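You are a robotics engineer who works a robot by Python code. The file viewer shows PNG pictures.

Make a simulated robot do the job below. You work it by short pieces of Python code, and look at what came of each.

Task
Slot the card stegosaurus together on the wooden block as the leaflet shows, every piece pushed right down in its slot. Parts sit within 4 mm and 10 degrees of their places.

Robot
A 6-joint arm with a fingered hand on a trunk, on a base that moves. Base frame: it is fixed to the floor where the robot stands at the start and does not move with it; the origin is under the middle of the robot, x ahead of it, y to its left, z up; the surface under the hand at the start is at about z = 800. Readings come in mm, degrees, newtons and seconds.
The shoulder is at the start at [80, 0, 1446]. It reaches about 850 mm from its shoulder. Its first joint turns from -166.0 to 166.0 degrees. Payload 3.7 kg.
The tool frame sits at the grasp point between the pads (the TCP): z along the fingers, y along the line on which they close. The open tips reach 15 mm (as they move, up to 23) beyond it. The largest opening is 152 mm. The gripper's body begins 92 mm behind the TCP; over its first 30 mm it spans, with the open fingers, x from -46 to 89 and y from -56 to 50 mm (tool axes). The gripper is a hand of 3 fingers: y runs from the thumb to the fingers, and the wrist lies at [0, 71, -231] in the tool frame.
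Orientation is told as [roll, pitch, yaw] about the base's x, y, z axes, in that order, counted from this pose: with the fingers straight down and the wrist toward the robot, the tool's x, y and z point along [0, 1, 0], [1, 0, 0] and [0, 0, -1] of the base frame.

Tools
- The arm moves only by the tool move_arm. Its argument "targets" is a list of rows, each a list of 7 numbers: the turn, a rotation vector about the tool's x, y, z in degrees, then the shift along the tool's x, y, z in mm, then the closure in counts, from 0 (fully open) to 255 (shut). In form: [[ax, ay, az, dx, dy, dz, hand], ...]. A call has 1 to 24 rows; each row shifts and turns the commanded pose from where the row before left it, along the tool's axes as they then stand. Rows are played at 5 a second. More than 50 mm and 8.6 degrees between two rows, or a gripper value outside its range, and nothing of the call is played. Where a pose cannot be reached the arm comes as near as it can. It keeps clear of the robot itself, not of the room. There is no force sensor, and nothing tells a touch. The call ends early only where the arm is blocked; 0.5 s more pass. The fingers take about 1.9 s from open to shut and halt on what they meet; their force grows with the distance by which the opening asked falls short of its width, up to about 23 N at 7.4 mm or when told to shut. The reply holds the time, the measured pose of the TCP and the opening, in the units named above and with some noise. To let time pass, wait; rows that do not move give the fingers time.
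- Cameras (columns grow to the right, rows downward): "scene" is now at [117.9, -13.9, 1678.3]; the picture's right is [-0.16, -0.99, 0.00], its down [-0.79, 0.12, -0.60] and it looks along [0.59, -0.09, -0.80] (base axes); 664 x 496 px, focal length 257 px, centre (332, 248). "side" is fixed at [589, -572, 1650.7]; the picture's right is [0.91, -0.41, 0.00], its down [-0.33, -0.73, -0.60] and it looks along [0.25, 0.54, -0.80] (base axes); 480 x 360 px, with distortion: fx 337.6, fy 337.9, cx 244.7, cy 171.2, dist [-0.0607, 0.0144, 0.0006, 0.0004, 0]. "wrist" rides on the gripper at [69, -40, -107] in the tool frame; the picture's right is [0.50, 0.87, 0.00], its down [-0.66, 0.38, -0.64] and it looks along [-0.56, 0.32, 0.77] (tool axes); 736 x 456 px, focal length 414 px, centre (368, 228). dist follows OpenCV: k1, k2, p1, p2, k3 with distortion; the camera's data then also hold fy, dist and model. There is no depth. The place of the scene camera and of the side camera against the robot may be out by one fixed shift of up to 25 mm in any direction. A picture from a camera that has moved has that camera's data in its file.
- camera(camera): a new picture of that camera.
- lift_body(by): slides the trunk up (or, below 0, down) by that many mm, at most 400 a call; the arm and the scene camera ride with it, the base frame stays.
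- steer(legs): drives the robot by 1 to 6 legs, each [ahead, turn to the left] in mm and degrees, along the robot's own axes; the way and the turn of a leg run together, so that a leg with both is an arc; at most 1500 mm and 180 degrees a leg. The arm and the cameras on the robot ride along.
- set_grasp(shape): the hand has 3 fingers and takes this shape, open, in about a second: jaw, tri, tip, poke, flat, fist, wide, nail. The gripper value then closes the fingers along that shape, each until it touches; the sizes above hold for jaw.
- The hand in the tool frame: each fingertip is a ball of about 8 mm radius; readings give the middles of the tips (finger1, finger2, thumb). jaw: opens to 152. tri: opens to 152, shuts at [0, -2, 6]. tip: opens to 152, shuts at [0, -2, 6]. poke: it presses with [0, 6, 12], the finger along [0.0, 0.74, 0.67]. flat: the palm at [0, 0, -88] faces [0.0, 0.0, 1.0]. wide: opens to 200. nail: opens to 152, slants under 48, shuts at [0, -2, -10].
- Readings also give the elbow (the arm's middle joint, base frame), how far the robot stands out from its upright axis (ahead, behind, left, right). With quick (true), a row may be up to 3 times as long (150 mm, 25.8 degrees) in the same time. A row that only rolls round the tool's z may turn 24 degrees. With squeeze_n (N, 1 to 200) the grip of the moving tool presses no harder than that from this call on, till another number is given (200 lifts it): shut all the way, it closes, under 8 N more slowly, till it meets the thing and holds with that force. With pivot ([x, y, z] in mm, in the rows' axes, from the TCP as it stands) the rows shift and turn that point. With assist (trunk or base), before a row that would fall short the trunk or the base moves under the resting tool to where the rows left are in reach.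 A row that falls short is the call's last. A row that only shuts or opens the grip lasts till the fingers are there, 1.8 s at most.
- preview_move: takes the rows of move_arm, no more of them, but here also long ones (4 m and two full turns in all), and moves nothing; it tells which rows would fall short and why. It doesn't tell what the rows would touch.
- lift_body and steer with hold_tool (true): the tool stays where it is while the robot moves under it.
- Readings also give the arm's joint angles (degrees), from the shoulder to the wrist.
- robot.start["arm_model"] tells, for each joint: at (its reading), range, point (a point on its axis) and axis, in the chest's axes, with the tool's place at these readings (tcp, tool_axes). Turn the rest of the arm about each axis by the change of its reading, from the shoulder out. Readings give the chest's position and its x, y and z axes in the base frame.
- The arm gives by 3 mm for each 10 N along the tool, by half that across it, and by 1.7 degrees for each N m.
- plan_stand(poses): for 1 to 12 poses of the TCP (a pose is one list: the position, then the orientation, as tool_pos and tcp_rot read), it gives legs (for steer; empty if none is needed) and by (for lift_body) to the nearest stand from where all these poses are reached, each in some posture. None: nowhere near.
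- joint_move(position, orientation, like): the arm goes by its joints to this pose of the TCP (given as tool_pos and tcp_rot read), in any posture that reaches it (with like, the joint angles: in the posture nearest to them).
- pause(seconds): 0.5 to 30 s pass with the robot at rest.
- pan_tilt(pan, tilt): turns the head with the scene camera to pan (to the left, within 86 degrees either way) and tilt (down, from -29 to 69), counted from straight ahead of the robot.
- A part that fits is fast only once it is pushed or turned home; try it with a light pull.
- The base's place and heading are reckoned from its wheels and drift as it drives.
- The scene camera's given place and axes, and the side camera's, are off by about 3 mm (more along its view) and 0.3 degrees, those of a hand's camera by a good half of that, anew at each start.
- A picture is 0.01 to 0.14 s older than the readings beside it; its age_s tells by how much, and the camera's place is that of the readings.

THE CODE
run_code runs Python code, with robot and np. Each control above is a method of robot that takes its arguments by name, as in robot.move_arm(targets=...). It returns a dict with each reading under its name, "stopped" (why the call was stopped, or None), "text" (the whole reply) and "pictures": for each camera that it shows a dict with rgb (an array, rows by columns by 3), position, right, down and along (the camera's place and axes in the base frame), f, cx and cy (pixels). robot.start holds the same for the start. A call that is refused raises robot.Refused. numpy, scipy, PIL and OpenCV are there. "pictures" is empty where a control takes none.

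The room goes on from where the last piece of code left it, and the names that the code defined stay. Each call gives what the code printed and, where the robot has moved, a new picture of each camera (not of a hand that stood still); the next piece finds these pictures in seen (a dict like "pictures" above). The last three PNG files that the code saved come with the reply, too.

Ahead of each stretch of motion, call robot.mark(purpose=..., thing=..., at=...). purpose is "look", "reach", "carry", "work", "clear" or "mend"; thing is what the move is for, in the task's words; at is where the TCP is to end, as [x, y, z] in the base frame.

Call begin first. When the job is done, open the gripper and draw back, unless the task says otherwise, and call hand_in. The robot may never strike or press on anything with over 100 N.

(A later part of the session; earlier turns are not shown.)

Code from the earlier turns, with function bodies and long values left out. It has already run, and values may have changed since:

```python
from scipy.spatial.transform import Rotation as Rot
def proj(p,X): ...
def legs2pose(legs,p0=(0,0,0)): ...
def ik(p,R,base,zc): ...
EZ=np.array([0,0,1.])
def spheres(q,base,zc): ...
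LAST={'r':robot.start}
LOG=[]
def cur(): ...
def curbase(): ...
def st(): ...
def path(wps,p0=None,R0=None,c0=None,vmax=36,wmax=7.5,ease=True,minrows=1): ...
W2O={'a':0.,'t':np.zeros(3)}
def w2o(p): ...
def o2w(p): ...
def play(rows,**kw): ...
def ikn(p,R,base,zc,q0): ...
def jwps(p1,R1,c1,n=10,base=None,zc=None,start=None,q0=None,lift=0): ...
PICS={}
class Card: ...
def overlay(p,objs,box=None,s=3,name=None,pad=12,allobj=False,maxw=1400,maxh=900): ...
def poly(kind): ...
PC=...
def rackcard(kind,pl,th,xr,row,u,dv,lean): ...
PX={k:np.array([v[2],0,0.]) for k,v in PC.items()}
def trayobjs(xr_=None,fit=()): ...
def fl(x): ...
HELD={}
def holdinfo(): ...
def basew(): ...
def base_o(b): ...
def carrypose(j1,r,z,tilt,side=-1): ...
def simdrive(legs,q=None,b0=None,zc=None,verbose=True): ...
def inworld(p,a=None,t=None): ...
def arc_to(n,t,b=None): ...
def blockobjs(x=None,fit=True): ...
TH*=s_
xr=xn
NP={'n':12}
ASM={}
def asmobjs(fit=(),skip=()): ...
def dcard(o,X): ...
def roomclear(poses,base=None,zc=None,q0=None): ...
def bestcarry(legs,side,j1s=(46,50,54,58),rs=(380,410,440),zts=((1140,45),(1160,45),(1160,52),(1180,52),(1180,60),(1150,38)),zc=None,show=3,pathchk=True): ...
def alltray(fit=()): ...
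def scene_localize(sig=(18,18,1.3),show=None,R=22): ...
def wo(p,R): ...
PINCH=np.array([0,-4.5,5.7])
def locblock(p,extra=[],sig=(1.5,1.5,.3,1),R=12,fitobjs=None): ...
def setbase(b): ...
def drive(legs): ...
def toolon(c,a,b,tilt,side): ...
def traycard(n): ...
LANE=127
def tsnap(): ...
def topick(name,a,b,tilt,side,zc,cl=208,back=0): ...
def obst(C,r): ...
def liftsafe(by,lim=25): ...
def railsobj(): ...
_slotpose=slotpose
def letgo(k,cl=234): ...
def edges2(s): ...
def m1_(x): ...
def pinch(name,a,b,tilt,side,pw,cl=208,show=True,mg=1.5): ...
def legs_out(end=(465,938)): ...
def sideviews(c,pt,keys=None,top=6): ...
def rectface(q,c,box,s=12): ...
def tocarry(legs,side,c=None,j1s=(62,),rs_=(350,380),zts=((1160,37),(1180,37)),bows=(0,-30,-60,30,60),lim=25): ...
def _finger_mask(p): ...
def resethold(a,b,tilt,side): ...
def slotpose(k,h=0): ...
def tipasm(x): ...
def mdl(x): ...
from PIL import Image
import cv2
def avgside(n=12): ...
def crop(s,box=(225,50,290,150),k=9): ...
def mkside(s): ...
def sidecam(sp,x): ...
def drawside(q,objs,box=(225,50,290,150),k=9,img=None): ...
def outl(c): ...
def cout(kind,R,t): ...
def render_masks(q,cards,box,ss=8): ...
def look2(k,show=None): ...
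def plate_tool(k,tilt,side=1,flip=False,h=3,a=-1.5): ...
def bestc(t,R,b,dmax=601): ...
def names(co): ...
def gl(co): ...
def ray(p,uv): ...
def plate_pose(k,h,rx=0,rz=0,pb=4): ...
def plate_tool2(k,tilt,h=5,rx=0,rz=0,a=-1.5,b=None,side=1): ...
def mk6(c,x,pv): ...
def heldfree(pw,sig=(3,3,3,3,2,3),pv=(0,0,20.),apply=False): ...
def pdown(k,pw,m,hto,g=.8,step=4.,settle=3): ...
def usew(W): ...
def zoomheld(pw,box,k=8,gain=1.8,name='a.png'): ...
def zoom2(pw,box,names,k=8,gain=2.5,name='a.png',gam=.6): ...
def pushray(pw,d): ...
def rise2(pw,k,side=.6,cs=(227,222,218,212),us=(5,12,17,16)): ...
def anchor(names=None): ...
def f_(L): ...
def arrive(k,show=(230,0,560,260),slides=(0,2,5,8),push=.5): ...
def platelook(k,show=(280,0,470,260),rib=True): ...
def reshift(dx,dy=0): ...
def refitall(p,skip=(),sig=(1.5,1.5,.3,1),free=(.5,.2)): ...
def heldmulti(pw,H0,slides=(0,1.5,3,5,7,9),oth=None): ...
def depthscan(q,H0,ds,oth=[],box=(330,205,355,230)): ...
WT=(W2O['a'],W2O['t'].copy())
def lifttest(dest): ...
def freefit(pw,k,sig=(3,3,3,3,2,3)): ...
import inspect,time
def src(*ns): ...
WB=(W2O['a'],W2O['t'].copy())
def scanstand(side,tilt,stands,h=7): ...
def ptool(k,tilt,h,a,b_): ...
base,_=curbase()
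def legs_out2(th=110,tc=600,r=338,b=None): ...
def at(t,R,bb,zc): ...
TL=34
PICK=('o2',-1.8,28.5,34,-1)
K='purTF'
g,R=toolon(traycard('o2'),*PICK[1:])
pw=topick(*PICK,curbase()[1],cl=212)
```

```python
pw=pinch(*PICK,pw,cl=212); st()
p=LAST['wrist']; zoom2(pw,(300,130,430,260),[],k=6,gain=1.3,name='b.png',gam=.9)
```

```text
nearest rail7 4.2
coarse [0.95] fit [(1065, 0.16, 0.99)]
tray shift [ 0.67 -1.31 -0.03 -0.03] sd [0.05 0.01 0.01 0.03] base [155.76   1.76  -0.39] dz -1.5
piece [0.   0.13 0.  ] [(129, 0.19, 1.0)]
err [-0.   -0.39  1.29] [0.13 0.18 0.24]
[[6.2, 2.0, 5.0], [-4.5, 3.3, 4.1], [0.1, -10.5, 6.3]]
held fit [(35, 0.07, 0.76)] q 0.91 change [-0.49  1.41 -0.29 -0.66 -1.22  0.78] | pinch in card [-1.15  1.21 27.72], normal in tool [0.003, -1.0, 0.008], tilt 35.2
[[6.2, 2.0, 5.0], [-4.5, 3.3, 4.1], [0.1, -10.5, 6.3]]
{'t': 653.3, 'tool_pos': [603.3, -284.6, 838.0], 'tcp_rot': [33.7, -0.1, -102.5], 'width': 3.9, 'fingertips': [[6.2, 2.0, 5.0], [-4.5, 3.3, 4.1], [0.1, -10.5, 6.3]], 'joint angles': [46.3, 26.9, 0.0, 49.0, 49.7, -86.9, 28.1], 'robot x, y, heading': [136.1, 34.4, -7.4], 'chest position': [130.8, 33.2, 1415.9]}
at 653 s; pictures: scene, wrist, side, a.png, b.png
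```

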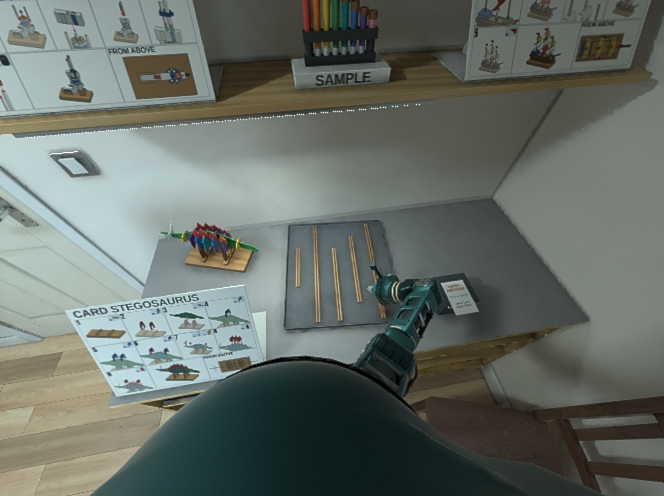

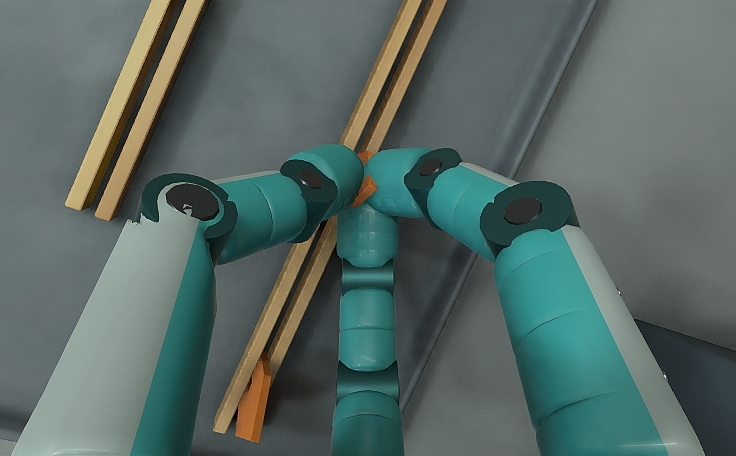

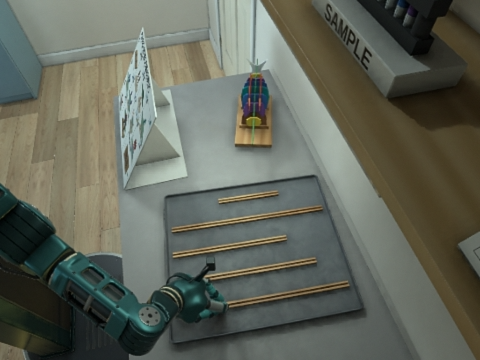

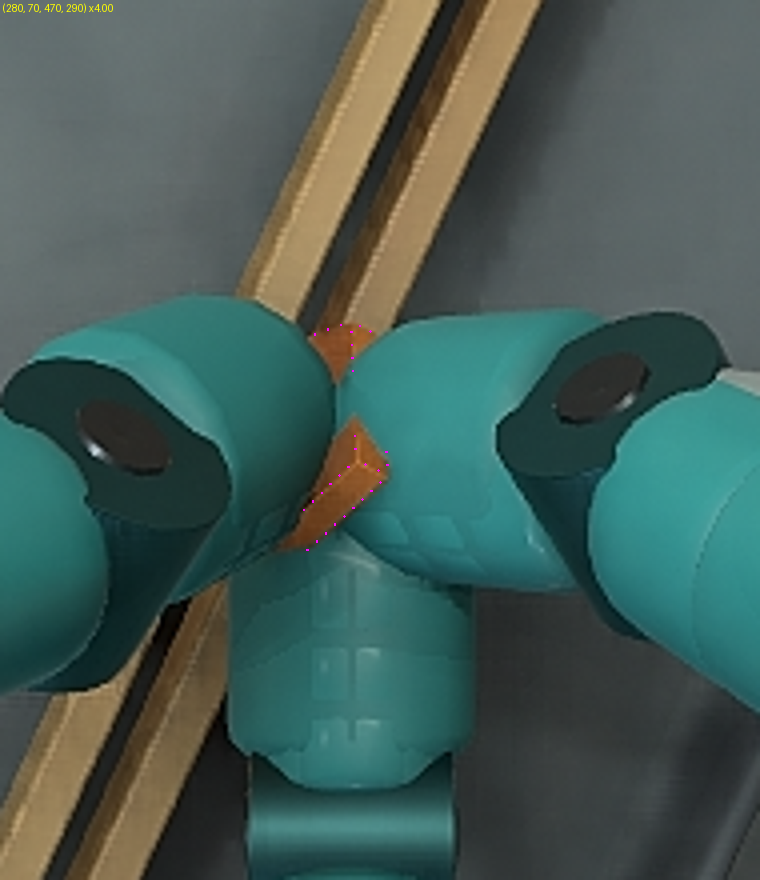

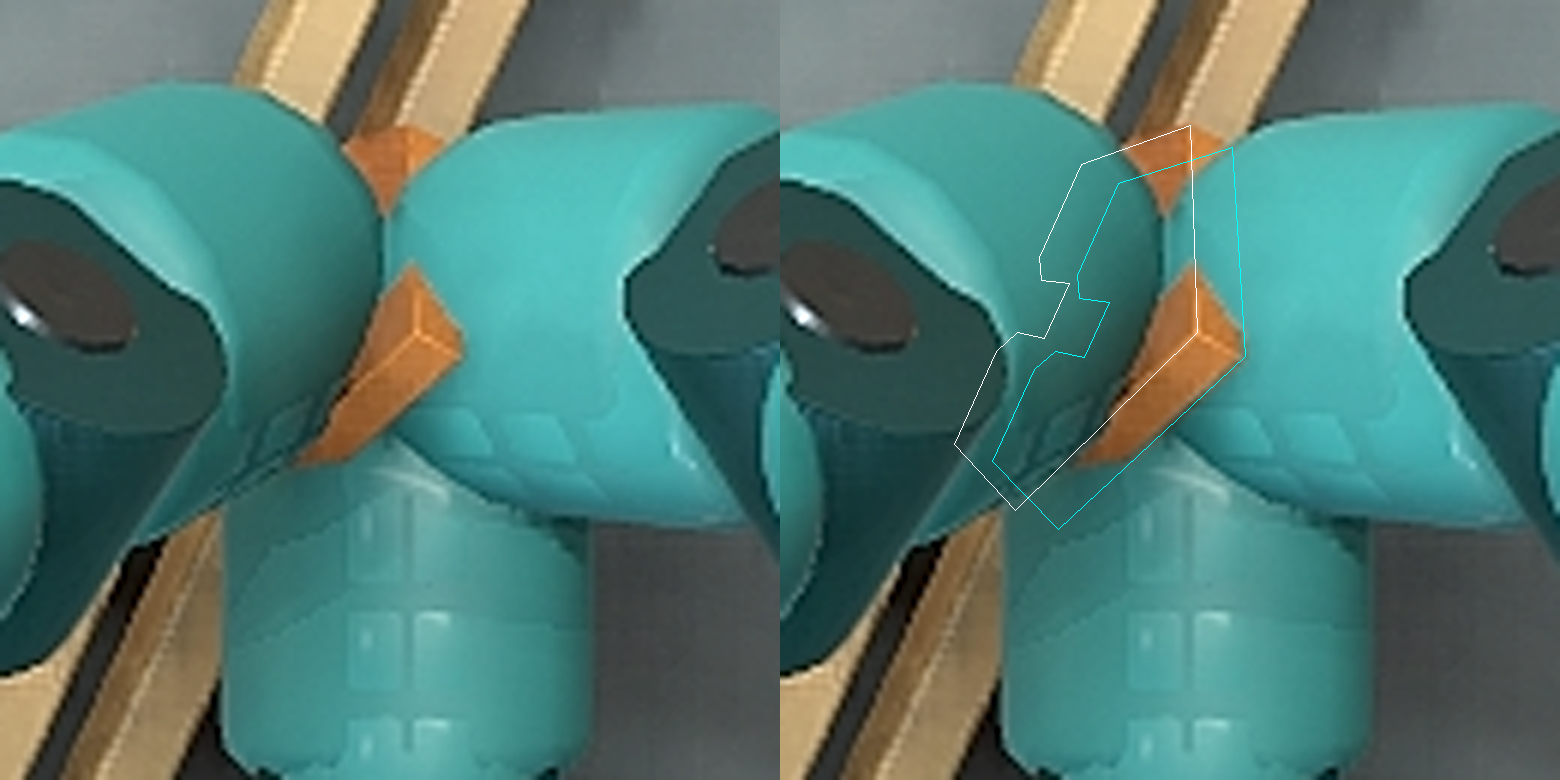

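```python
H00=dict(HELD); Hraw=None
Rc,tc=_slotpose(K,7); dest=w2o(ptool(K,34,7,-1.8,28.5)[0])
q=lifttest(dest); zoom2(q,(325,135,405,225),[],k=9,gain=1.3,name='a.png',gam=.9)
```

```text
coarse [0.96] fit [(989, 0.16, 0.99)]
tray shift [-0.85 -0.54  0.12 -0.86] sd [0.06 0.01 0.01 0.03] base [157.18   3.48  -0.51] dz -2.4
0 [(73, 0.21, 0.94)] pinch in card [-0.9   0.82 27.87], normal in tool [0.021, -1.0, -0.006], tilt 37.5
2 [(73, 0.22, 0.92)] pinch in card [-1.08  1.17 28.92], normal in tool [0.016, -1.0, -0.01], tilt 37.3
4 [(71, 0.22, 0.91)] pinch in card [-1.22  1.53 30.04], normal in tool [0.012, -1.0, -0.013], tilt 36.9
taken pinch in card [-0.9   0.82 27.87], normal in tool [0.021, -1.0, -0.006], tilt 37.5
[[3.9, 3.4, 4.8], [-4.9, 3.5, 4.4], [0.1, -10.5, 6.3]]
at 655 s; pictures: scene, wrist, side, b.png, a.png
```

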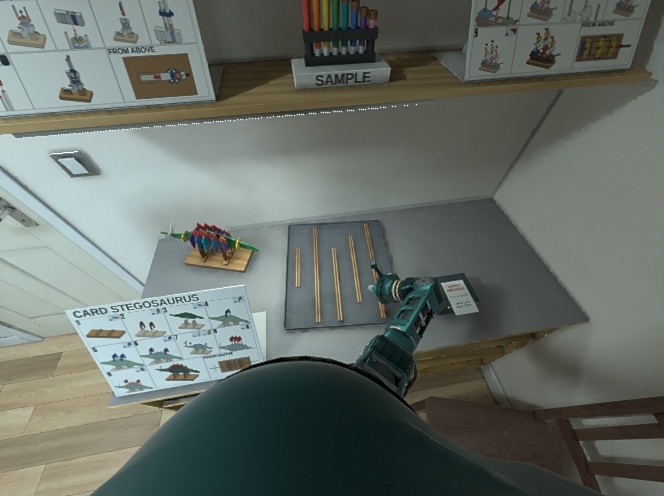

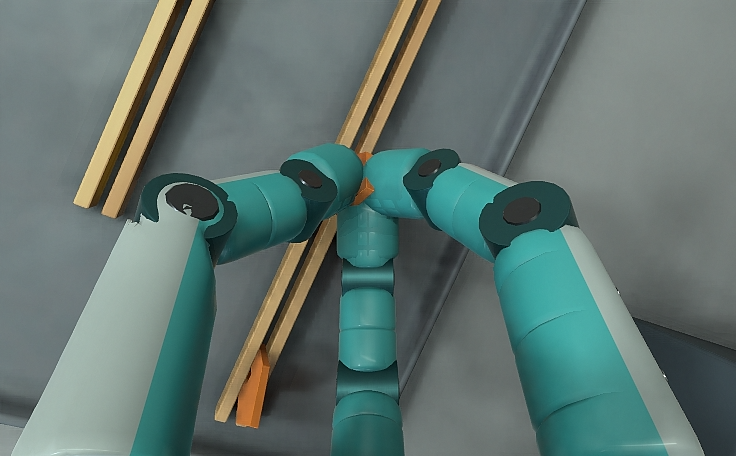

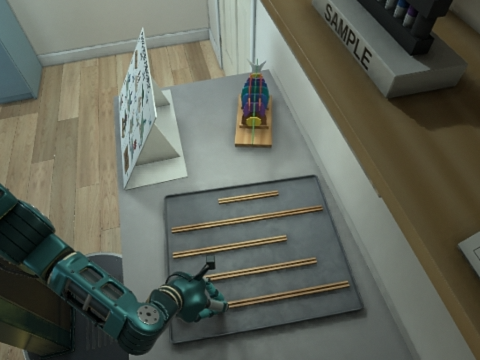

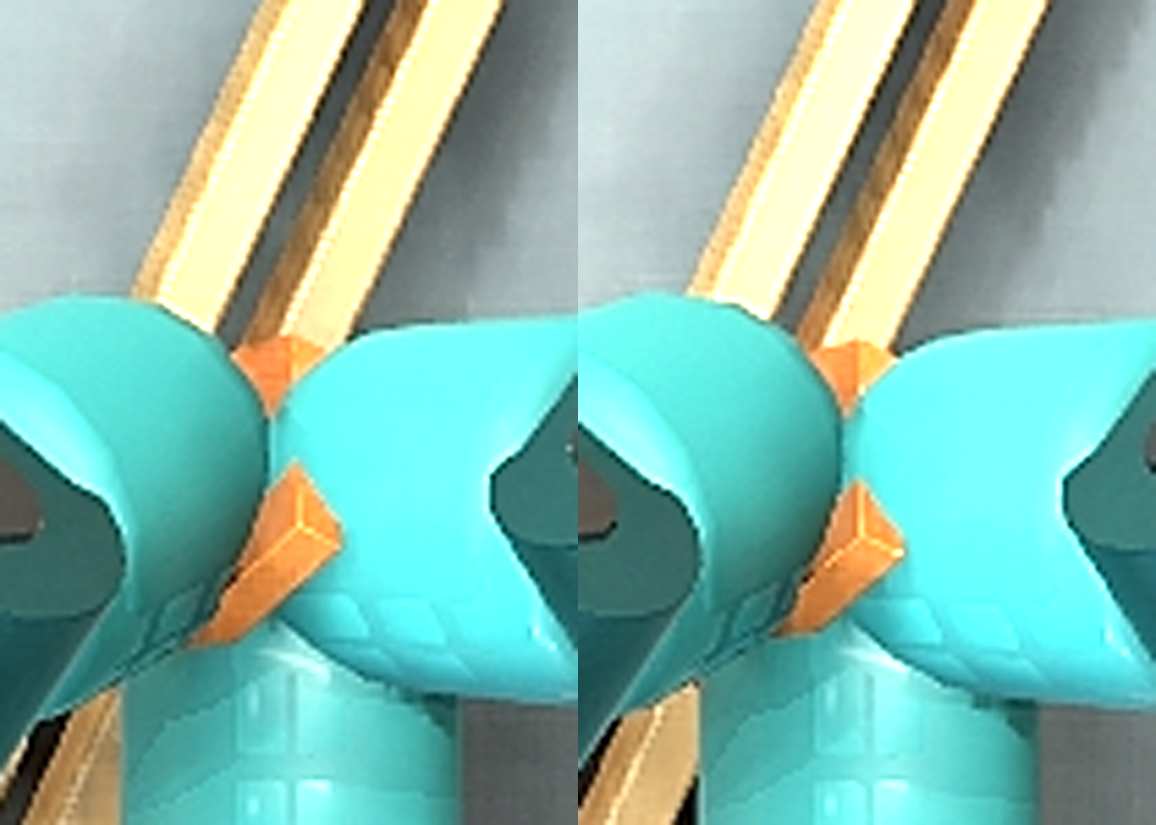

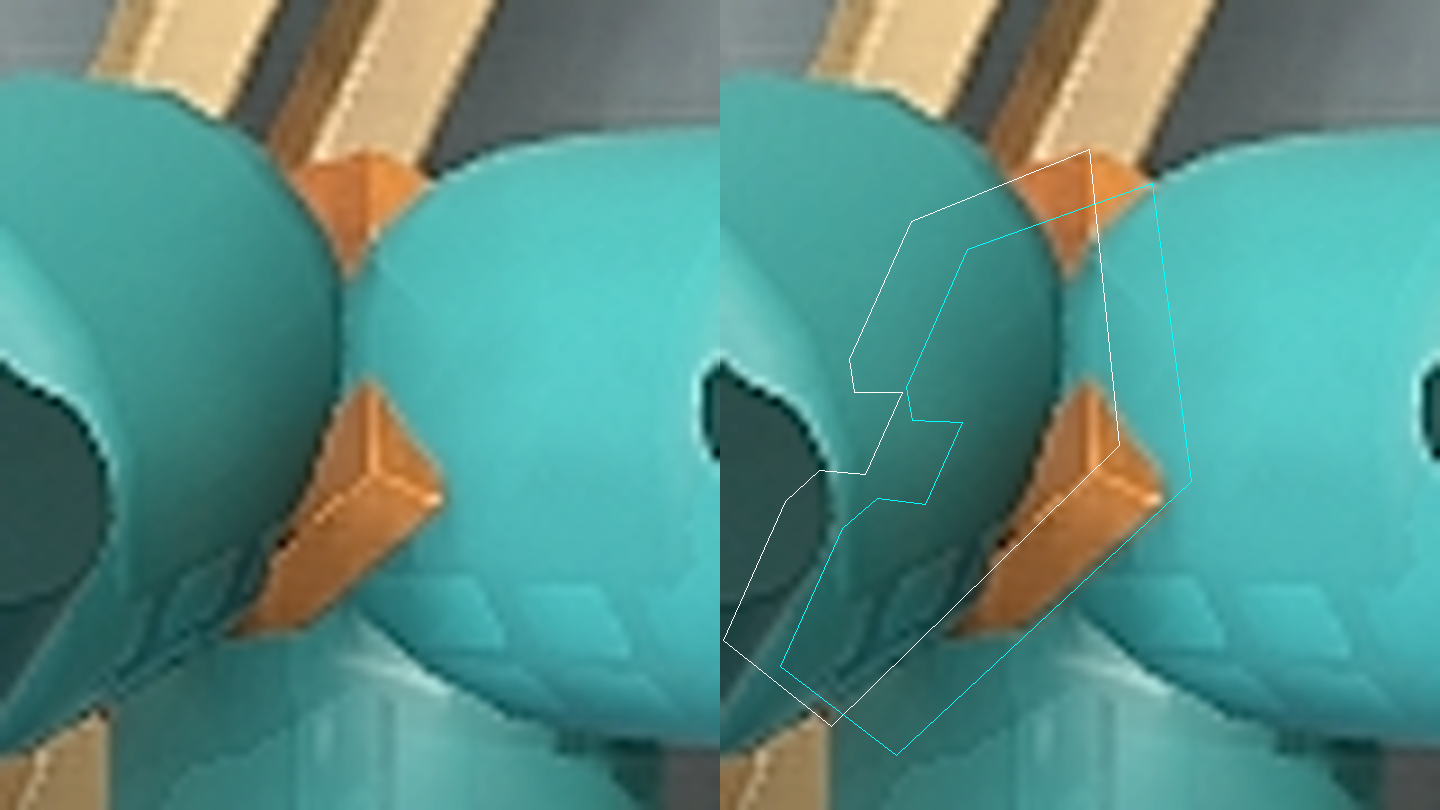

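```python
pA=LAST['wrist']; time.sleep(2); pB=tsnap(); time.sleep(2); pC=tsnap()
def cropk(p,box=(345,140,390,215),k=11,gain=1.3): return np.clip(cv2.resize(p['rgb'][box[1]:box[3],box[0]:box[2]],None,fx=k,fy=k,interpolation=cv2.INTER_CUBIC)*gain,0,255).astype(np.uint8)
Image.fromarray(np.hstack([cropk(x) for x in(pA,pB,pC)])).save('a.png'); print(LAST['r']['t'],LAST['r']['fingertips'],[x.get('t') for x in (pA,pB,pC)], pC.keys())
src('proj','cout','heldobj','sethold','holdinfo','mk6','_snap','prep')
```

```text
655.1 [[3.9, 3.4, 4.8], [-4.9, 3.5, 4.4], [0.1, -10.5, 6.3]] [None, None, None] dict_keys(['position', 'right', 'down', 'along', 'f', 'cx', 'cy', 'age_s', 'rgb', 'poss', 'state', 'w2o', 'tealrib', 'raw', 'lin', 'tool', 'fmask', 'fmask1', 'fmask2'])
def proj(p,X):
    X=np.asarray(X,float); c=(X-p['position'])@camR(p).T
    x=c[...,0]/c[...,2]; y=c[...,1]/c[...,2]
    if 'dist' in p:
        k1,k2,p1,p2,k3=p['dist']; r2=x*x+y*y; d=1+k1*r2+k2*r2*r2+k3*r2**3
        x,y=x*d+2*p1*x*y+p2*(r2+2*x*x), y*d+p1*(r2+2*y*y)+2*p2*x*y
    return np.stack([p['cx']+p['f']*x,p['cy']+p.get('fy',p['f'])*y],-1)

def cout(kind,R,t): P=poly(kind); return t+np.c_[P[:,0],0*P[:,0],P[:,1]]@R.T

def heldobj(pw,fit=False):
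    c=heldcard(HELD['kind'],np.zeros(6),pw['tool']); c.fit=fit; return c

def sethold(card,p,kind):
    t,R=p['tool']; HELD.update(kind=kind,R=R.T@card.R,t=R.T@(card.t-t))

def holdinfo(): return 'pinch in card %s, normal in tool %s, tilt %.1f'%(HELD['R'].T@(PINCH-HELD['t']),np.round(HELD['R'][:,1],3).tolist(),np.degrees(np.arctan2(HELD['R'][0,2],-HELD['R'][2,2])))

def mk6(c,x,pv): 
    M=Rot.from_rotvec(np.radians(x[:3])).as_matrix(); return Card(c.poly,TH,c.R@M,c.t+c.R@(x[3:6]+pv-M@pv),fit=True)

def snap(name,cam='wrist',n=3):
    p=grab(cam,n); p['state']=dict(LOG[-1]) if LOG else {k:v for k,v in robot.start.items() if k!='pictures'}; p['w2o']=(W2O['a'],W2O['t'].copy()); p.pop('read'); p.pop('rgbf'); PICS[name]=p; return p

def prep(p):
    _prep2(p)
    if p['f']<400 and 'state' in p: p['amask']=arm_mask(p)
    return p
at 655 s; pictures: a.png
```

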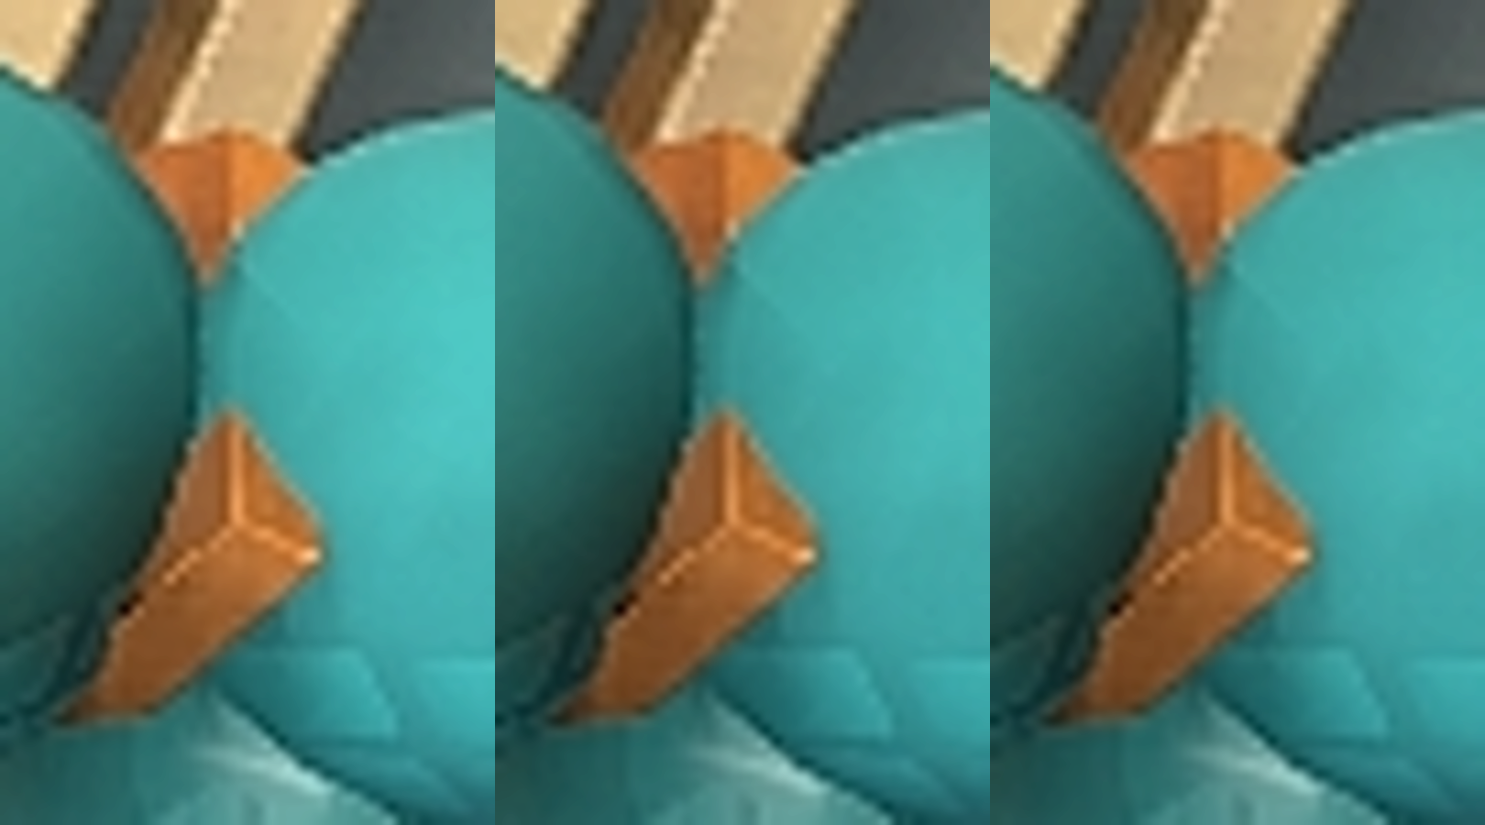

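```python
n=NP['n']; ps=[PICS['w%d'%i] for i in range(n-4,n+1)]
for x in ps: print(x['state']['t'],x['state']['width'],x['state']['tool_pos'])
def gridcrop(p,box=(345,140,390,215),k=11,gain=1.3):
    im=cropk(p,box,k,gain).copy()
    for u in range(box[0],box[2]):
        if u%5==0: x=int((u-box[0]+.5)*k); im[:8,x]=255; cv2.putText(im,str(u),(x-14,22),0,.42,(255,255,255),1)
    for v in range(box[1],box[3]):
        if v%5==0: y=int((v-box[1]+.5)*k); im[y,:8]=255; cv2.putText(im,str(v),(10,y+4),0,.42,(255,255,255),1)
    return im
Image.fromarray(np.hstack([gridcrop(x,(335,135,385,215),10) for x in ps[:3]])).save('a.png')
```

```text
651.1 25.9 [601.4, -285.6, 839.4]
653.3 3.9 [603.3, -284.6, 838.0]
655.1 4.0 [603.0, -284.7, 845.0]
655.1 4.0 [603.0, -284.7, 845.0]
655.1 4.0 [603.0, -284.7, 845.0]
at 655 s; pictures: a.png
```

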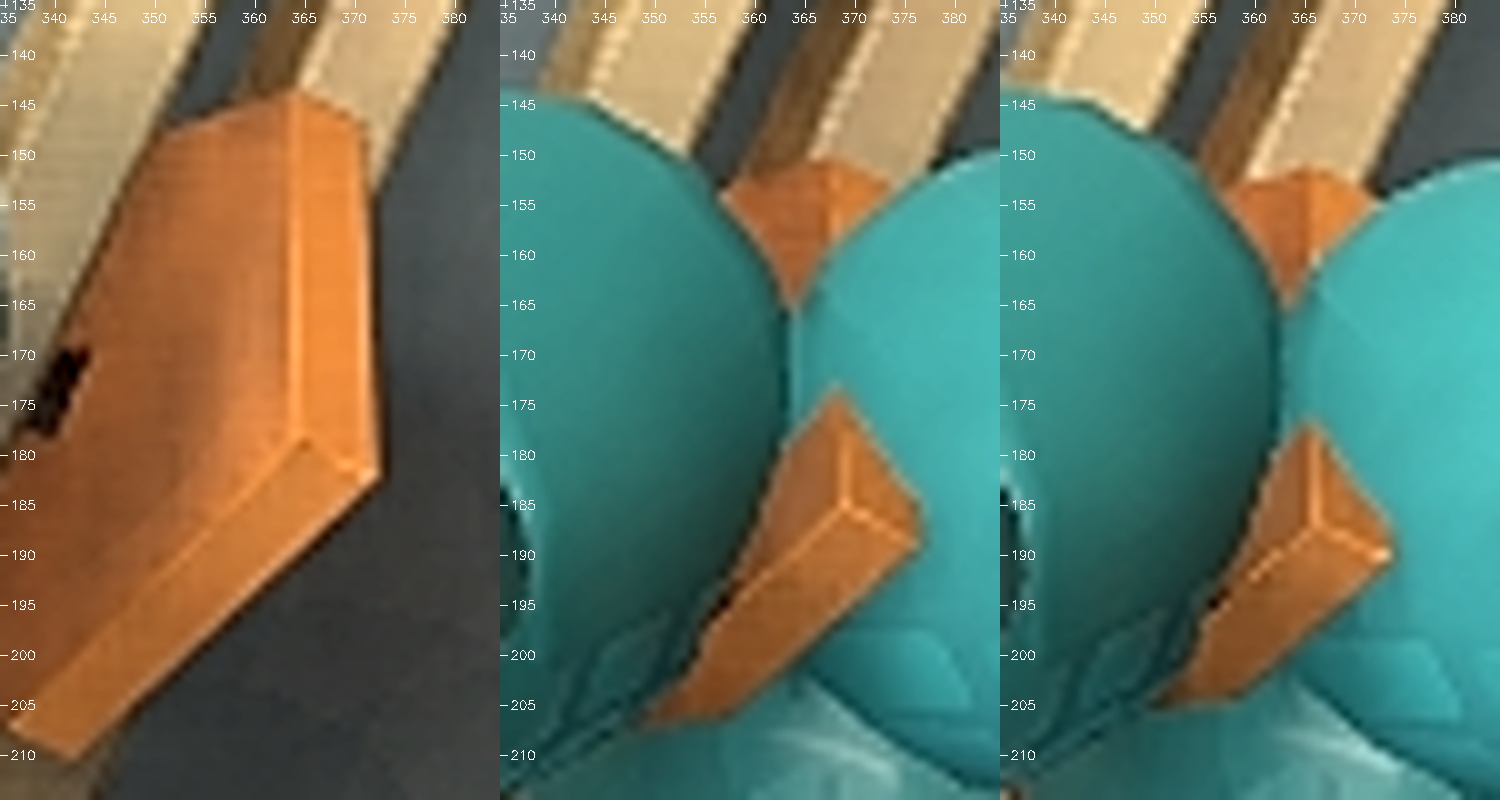

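```python
from scipy.optimize import least_squares
def camtool(p):
    t,R=p['tool']; q=dict(p); q['position']=R.T@(p['position']-t)
    for k in('right','down','along'): q[k]=R.T@p[k]
    return q
OP={'S1':(11.9,1.4,22.1),'S2':(11.9,-1.4,22.1),'A1':(0,1.4,40.9),'A2':(0,-1.4,40.9),'N1':(-11.9,1.4,22.1),'N2':(-11.9,-1.4,22.1),'B1':(10,1.4,0)}
p0=ps[0]; q0=inworld(p0); c0=Card(poly('org'),TH,*[getattr([o for o in alltray() if o.name=='o1'][0],'R'),np.zeros(3)])
print(PC['o2'])
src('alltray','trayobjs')
```

```text
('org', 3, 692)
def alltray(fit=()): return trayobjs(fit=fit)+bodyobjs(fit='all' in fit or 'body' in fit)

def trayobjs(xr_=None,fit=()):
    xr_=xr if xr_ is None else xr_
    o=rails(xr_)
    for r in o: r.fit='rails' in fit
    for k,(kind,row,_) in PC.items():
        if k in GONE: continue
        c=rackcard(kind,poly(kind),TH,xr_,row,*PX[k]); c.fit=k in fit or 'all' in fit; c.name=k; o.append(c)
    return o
at 655 s; pictures: none, as the robot has not moved
```

```python
def refpose(p0,name):
    kind,row,_=PC[name]; c=rackcard(kind,poly(kind),TH,xr,row,*PX[name]); q0=inworld(p0); t,R=q0['tool']; return R.T@c.R,R.T@(c.t-t)
def PP(q,R,t,k): return proj(q,t+R@np.array(OP[k],float))
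def cornerfit(q,R0,t0,pts,lines,off={},sig=(3,3,3,3,.8,1.5),npr=(.9,.45),spx=.3):
    pv=np.array([0,0,28.])
    def pose(x):
        M=Rot.from_rotvec(np.radians(x[:3])).as_matrix(); return R0@M,t0+R0@(x[3:]+pv-M@pv)
    def res(x):
        R,t=pose(x); P={k:PP(q,R,t,k)+off.get(k,0) for k in OP}; r=[]
        for k,uv in pts.items(): r+=list((P[k]-uv)/spx)
        for (k1,k2),uv in lines: d=P[k2]-P[k1]; d/=np.linalg.norm(d); e=np.array(uv)-P[k1]; r.append((d[0]*e[1]-d[1]*e[0])/spx)
        if npr: r.append(((R.T@(PINCH-t))[1]-npr[0])/npr[1])
        return np.r_[r,x/np.array(sig)]
    s=least_squares(res,np.zeros(6)); R,t=pose(s.x); J=s.jac; C=np.linalg.inv(J.T@J)
    G=np.array([(pose(s.x+1e-3*e)[1]+pose(s.x+1e-3*e)[0]@[0,0,3]-t-R@[0,0,3])@R/1e-3 for e in np.eye(6)]).T
    print('x',s.x,'sd',np.sqrt(np.diag(C)),'slot sd',np.sqrt(np.diag(G@C@G.T)),'res',s.fun[:-6].round(1)); return R,t
Rr,tr=refpose(ps[0],'o2'); qt=camtool(ps[0]); print('pre-close pinch',Rr.T@(PINCH-tr))
obs0={'S1':(363.9,143.3),'A1':(364.7,178.3),'A2':(372.3,182.0),'N2':(341.5,210.5),'S2':(370.8,146.8)}
OFF={k:np.array(v)-PP(qt,Rr,tr,k) for k,v in obs0.items()}; print(OFF)
OFF['N1']=OFF['N2']; OFF['B1']=OFF['S1']
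R1,t1=cornerfit(camtool(ps[2]),Rr,tr+Rr@[-1.6,0,1.2],{'S1':(365.8,151.2),'A1':(366.2,187.0),'A2':(373.8,190.2)},[(('A1','N1'),(359.5,192.7)),(('A2','N2'),(364.0,199.5)),(('A2','N2'),(358.9,204.4)),(('S1','B1'),(356.9,153.7))],OFF,sig=(3,3,3,3,2,1.5))
HELD.update(R=R1,t=t1); HELD['push']=0; print(holdinfo()); q=inworld(ps[2]); zoom2(q,(335,135,395,215),[],k=10,gain=1.3,name='a.png',gam=.9)
```

```text
pre-close pinch [-2.54 -0.27 29.55]
{'S1': array([-0.43, -1.01]), 'A1': array([-0.12, -1.08]), 'A2': array([-0.58, -1.3 ]), 'N2': array([-1.14, -0.57]), 'S2': array([-0.61, -1.17])}
x [-0.9   0.23  0.05 -0.61 -1.28  0.22] sd [0.45 0.34 0.66 0.11 0.31 0.99] slot sd [0.25 0.39 0.99] res [-0.2 -0.5 -0.3 -0.8  0.   0.7  0.8 -0.  -0.5  0.4  0.2]
pinch in card [-0.33  1.01 28.14], normal in tool [-0.005, -1.0, 0.01], tilt 34.0
at 655 s; pictures: a.png
```

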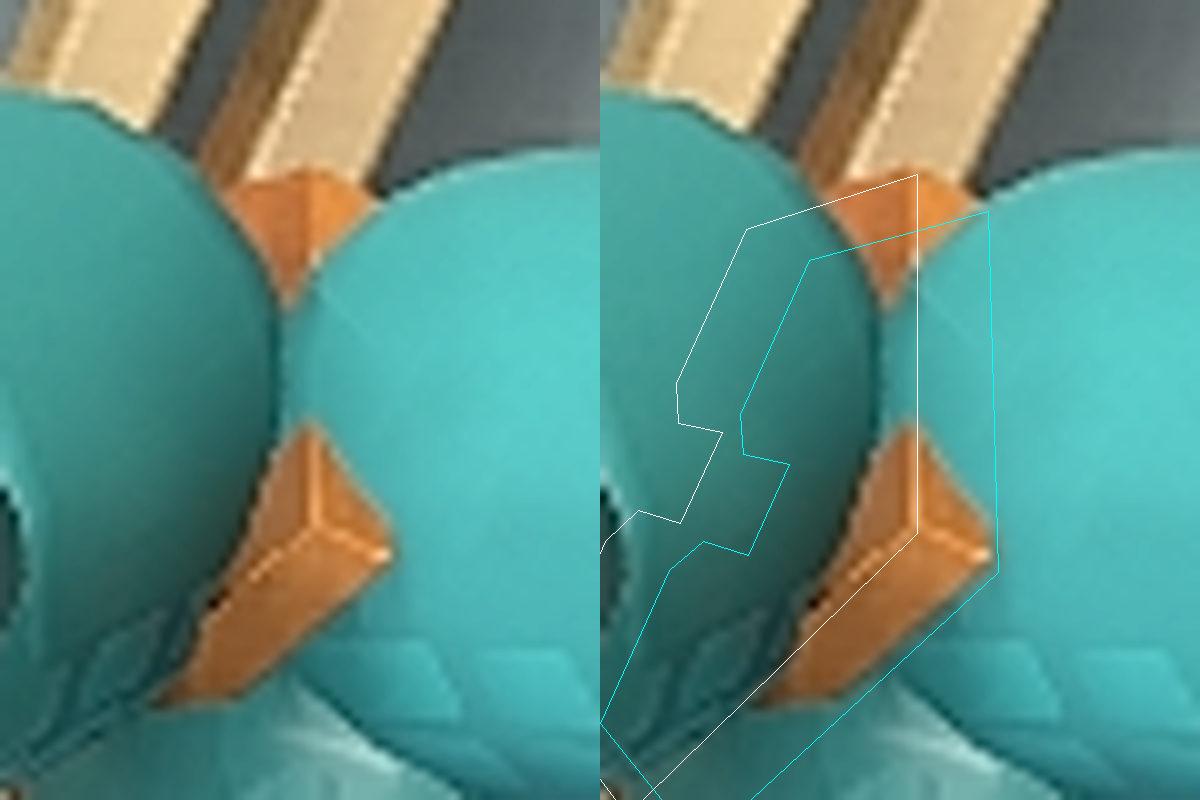

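```python
mo=np.mean([OFF[k] for k in obs0],0); OFF={k:v-mo for k,v in OFF.items()}
FEAT=({'S1':(365.8,151.2),'A1':(366.2,187.0),'A2':(373.8,190.2)},[(('A1','N1'),(359.5,192.7)),(('A2','N2'),(364.0,199.5)),(('A2','N2'),(358.9,204.4)),(('S1','B1'),(356.9,153.7))])
R1,t1=cornerfit(camtool(ps[2]),Rr,tr+Rr@[-1.6,0,1.2],*FEAT,OFF,sig=(3,3,3,3,2,1.5)); HELD.update(R=R1,t=t1); print(holdinfo()); HREF=dict(HELD); PREF=ps[2]
WT=(W2O['a'],W2O['t'].copy())
def upcarry(legs,up=40):
    bc=bestcarry(legs,-1,show=1,j1s=(56,62),rs=(350,380),zts=((1160,34),(1160,38),(1160,42))); pc,Rc=carrypose(*bc[1:5],side=-1)
    t0,R0=cur(); base,zc=curbase(); s=(t0+EZ*up,R0,253); q1=ikn(s[0],s[1],base,zc,np.array(LAST['r']['joint angles']))
    poses,rows=path([s]+jwps(pc,Rc,253,n=6,start=s,q0=q1),vmax=42); w=roomclear(poses)
    pl=poly('org'); X=np.c_[pl[:,0],0*pl[:,0],pl[:,1]]@HELD['R'].T+HELD['t']; tr_=trayobjs()
    print(w,len(rows),[round(min(dcard(o,o2w(X@R.T+p)).min() for o in tr_)) for p,R,c in poses],[(o2w(p)-o2w(t0)).round().tolist() for p,R,c in poses[:4]])
    return bc,rows,w
legs=legs_out2(th=108); print(np.round(legs,1).tolist(),np.round(legs2pose(legs,basew())))
bc,rows,w=upcarry(legs)
assert bc[0]>=40 and min(w.values())>=40
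r=play(rows); assert not r.get('stopped')
b,wv=simdrive(legs); assert min(wv['leaf'],wv['shelf'],wv['wall'])>40 and wv['cab']>298 and wv['chair']>298
p1=tsnap(); Image.fromarray(np.hstack([gridcrop(x,(340,135,390,215),10) for x in(PREF,p1)])).save('a.png'); print(LAST['r']['fingertips'])
```

```text
x [-0.81  0.06  0.2  -0.35 -1.11 -0.27] sd [0.45 0.35 0.65 0.11 0.31 0.99] slot sd [0.25 0.39 0.99] res [-0.1 -0.5 -0.3 -0.8 -0.   0.6  0.9 -0.  -0.4  0.3 -0.1]
pinch in card [-0.59  0.83 28.64], normal in tool [-0.007, -1.0, 0.008], tilt 33.9
[[-47.2, 90.5], [626.4, 0.0], [637.1, -108.0]] [569. 921. -18.]
(49, 62, 350, 1160, 42, {'leaf': 56, 'wall': 165, 'shelf': 49, 'handle': 149, 'table': 244, 'cab': 303, 'chair': 310})
{'leaf': 302, 'wall': 369, 'shelf': 238, 'handle': 999, 'table': 96} 11 [22, 56, 90, 126, 156, 188, 221, 254, 286, 315, 330] [[0.0, 0.0, 22.0], [-2.0, -8.0, 55.0], [-13.0, -42.0, 81.0], [-26.0, -66.0, 111.0]]
  leg (-47, 90.5) -> [126.9 -26.5  90. ] tcp [ 539.  352. 1160.]
  leg (626, 0.0) -> [126.9 599.9  90. ] tcp [ 539.  978. 1160.]
  leg (637, -108.0) -> [569.4 921.3 -18. ] tcp [ 802.  413. 1160.]
{'leaf': 53, 'wall': 165, 'shelf': 52, 'handle': 149, 'table': 244, 'cab': 303, 'chair': 310}
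[[3.9, 3.4, 4.8], [-4.9, 3.5, 4.4], [0.1, -10.5, 6.3]]
at 658 s; pictures: scene, wrist, side, a.png
```

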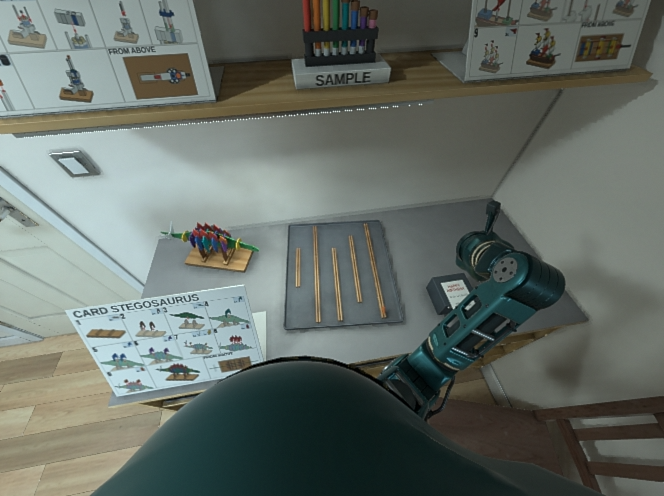

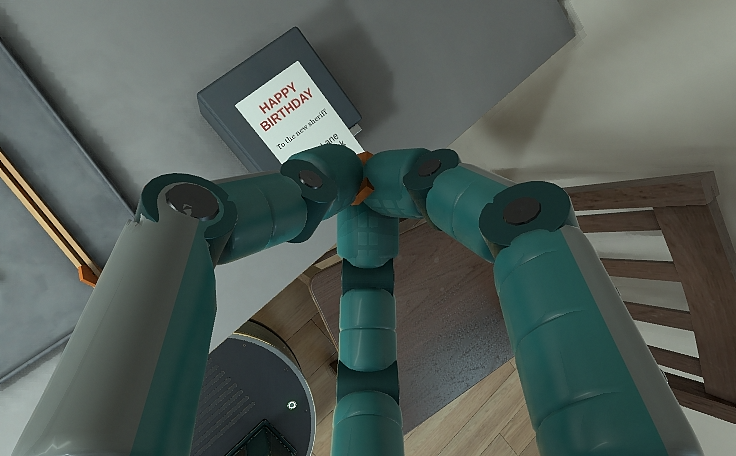

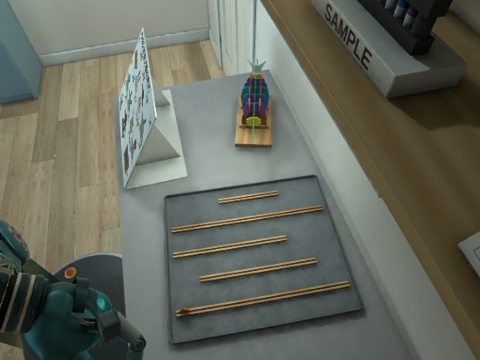

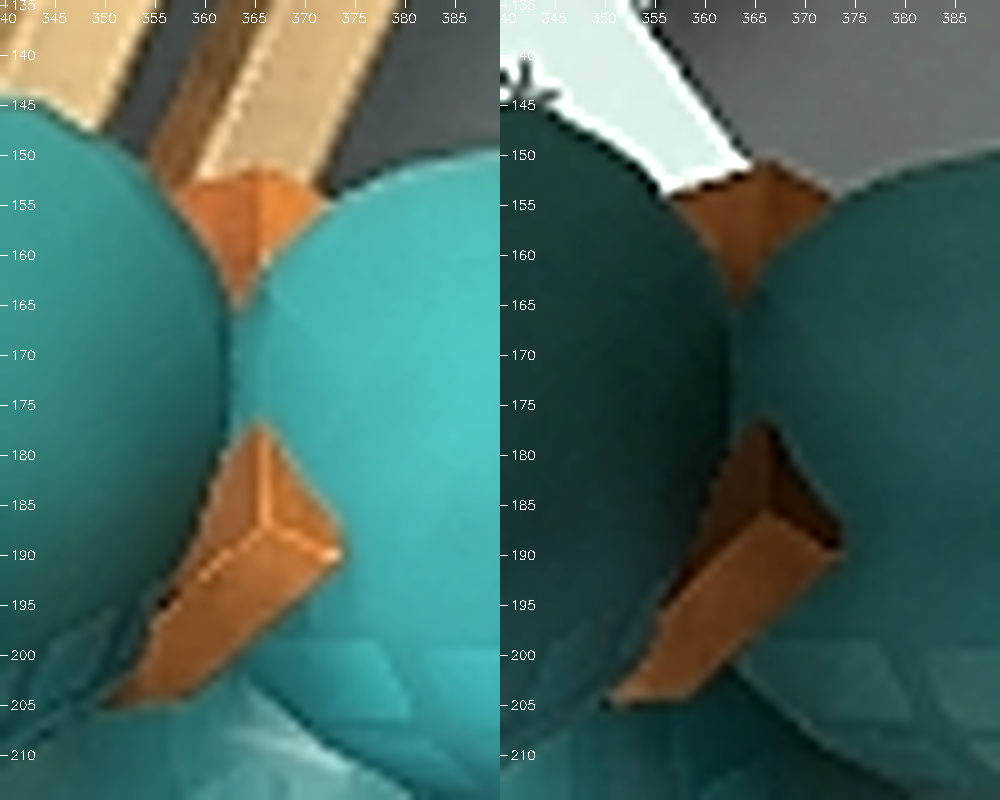

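```python
ok=drive(legs); st()
scene_localize(show='a.png'); print(basew())
p1=tsnap(); Image.fromarray(np.hstack([gridcrop(x,(340,135,390,215),10) for x in(PREF,p1)])).save('b.png')
```

```text
odometry [515.34 959.13 -16.41] taken [542.35 940.24 -17.21]
{'t': 670.1, 'tool_pos': [784.9, 412.6, 1158.5], 'tcp_rot': [41.8, 0.0, -175.9], 'width': 4.0, 'fingertips': [[3.9, 3.4, 4.8], [-4.9, 3.5, 4.4], [0.1, -10.5, 6.3]], 'joint angles': [61.7, 26.3, 0.0, 122.0, 40.6, -102.3, 101.1], 'robot x, y, heading': [597.7, 938.6, -23.3], 'chest position': [601.0, 939.0, 1417.7]}
coarse [0.83] fit [(665, 0.4, 0.81)]
localize [-20.27 -14.9   -1.02] [0.2  0.3  0.03] q 0.81
base [554.95 955.64 -16.19]
[554.95 955.64 -16.19]
at 670 s; pictures: scene, wrist, side, a.png, b.png
```

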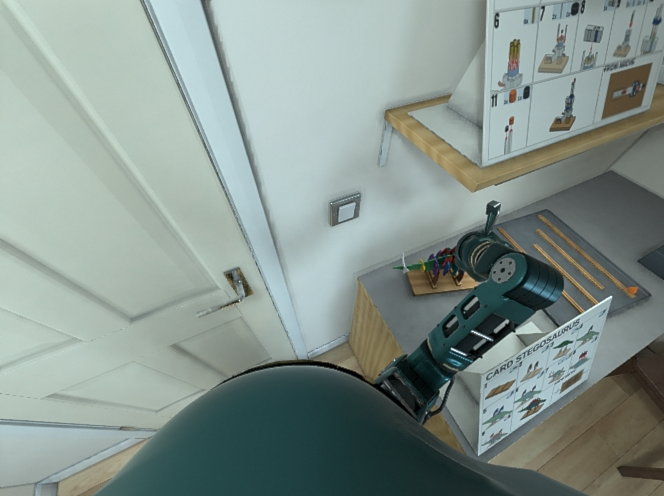

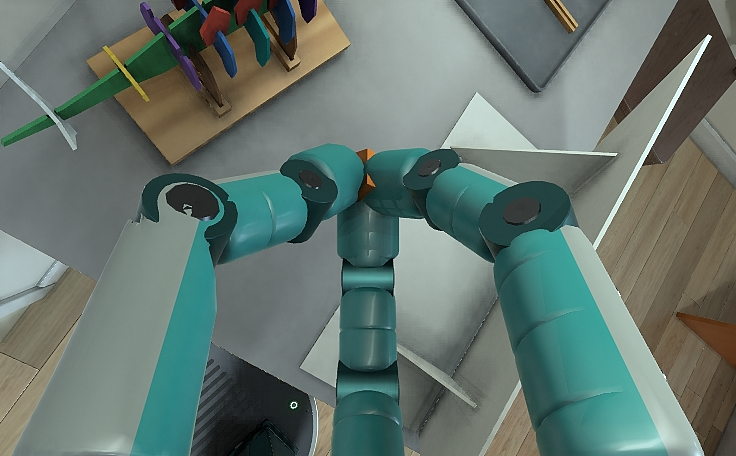

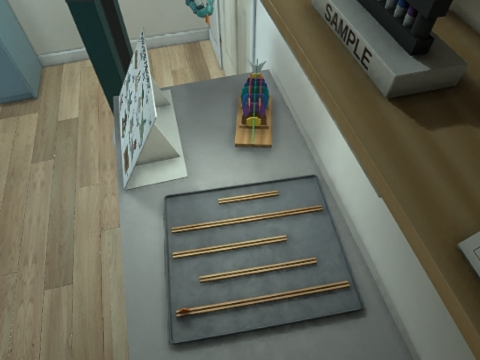

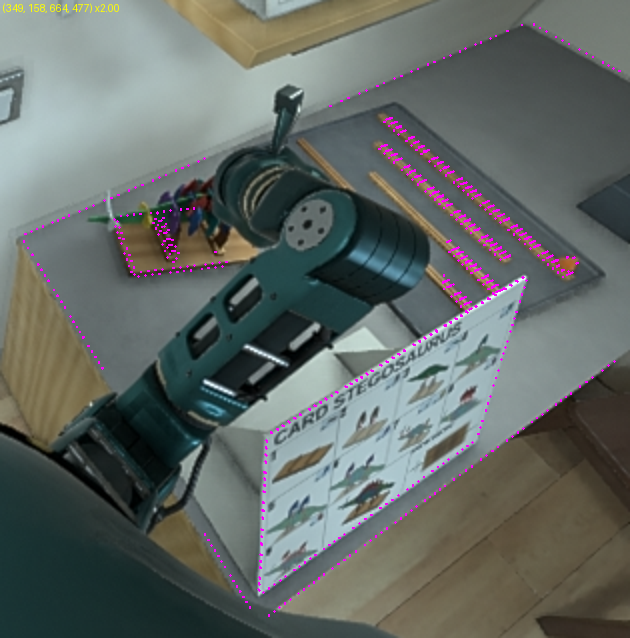

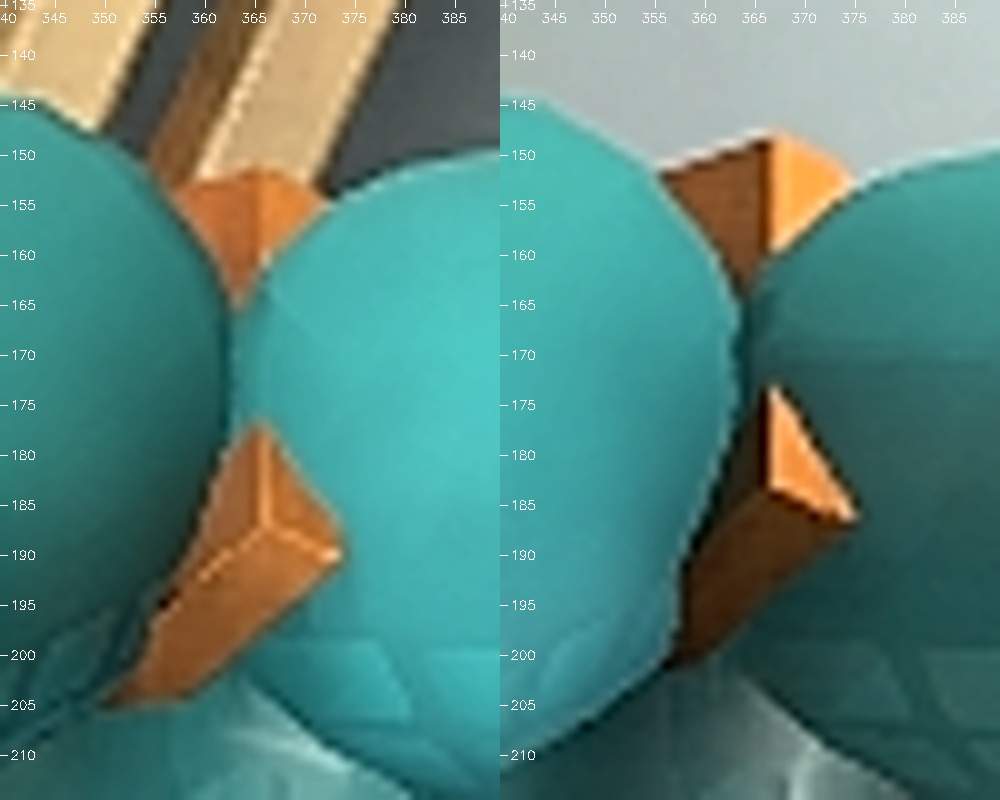

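```python
setbase(basew()-[9,9,0]); Hb=dict(HELD); HELD.clear()
pw=locblock(p1,asmobjs(('all',)),sig=(12,12,1.5,3),R=30); pw=locblock(p1,[],sig=(3,3,.5,3),R=10); print(basew(),W2O)
A_=dict(ASM); pw=refitall(p1,sig=(1.5,1.5,.3,1.5),free=(1.5,1.5)); HELD.update(Hb)
overlay(pw,blockobjs()+asmobjs(('all',)),box=(0,0,370,180),s=3.8,name='a.png')
Image.fromarray(np.clip(cv2.resize(p1['rgb'][:180,:370],None,fx=3.8,fy=3.8,interpolation=cv2.INTER_CUBIC)*1.5,0,255).astype(np.uint8)).save('b.png')
```

```text
block fit [(1282, 0.37, 0.93)] shift [-1.95  4.86 -0.74  3.18  0.36  0.03]
block fit [(554, 0.21, 0.81)] shift [-0.99 -0.09  0.59 -0.85 -0.03  0.03]
[547.81 941.29 -16.03] {'a': np.float64(1.9394219190532302), 't': array([-61.45,  74.54,   2.32])}
refit 410 [(1310, 0.26, 0.95)] [-0.07 -0.   -0.26  0.09 -0.12 -0.19  0.84 -1.76 -1.05] body at [-0.16 -0.17 53.47]
at 670 s; pictures: a.png, b.png
```

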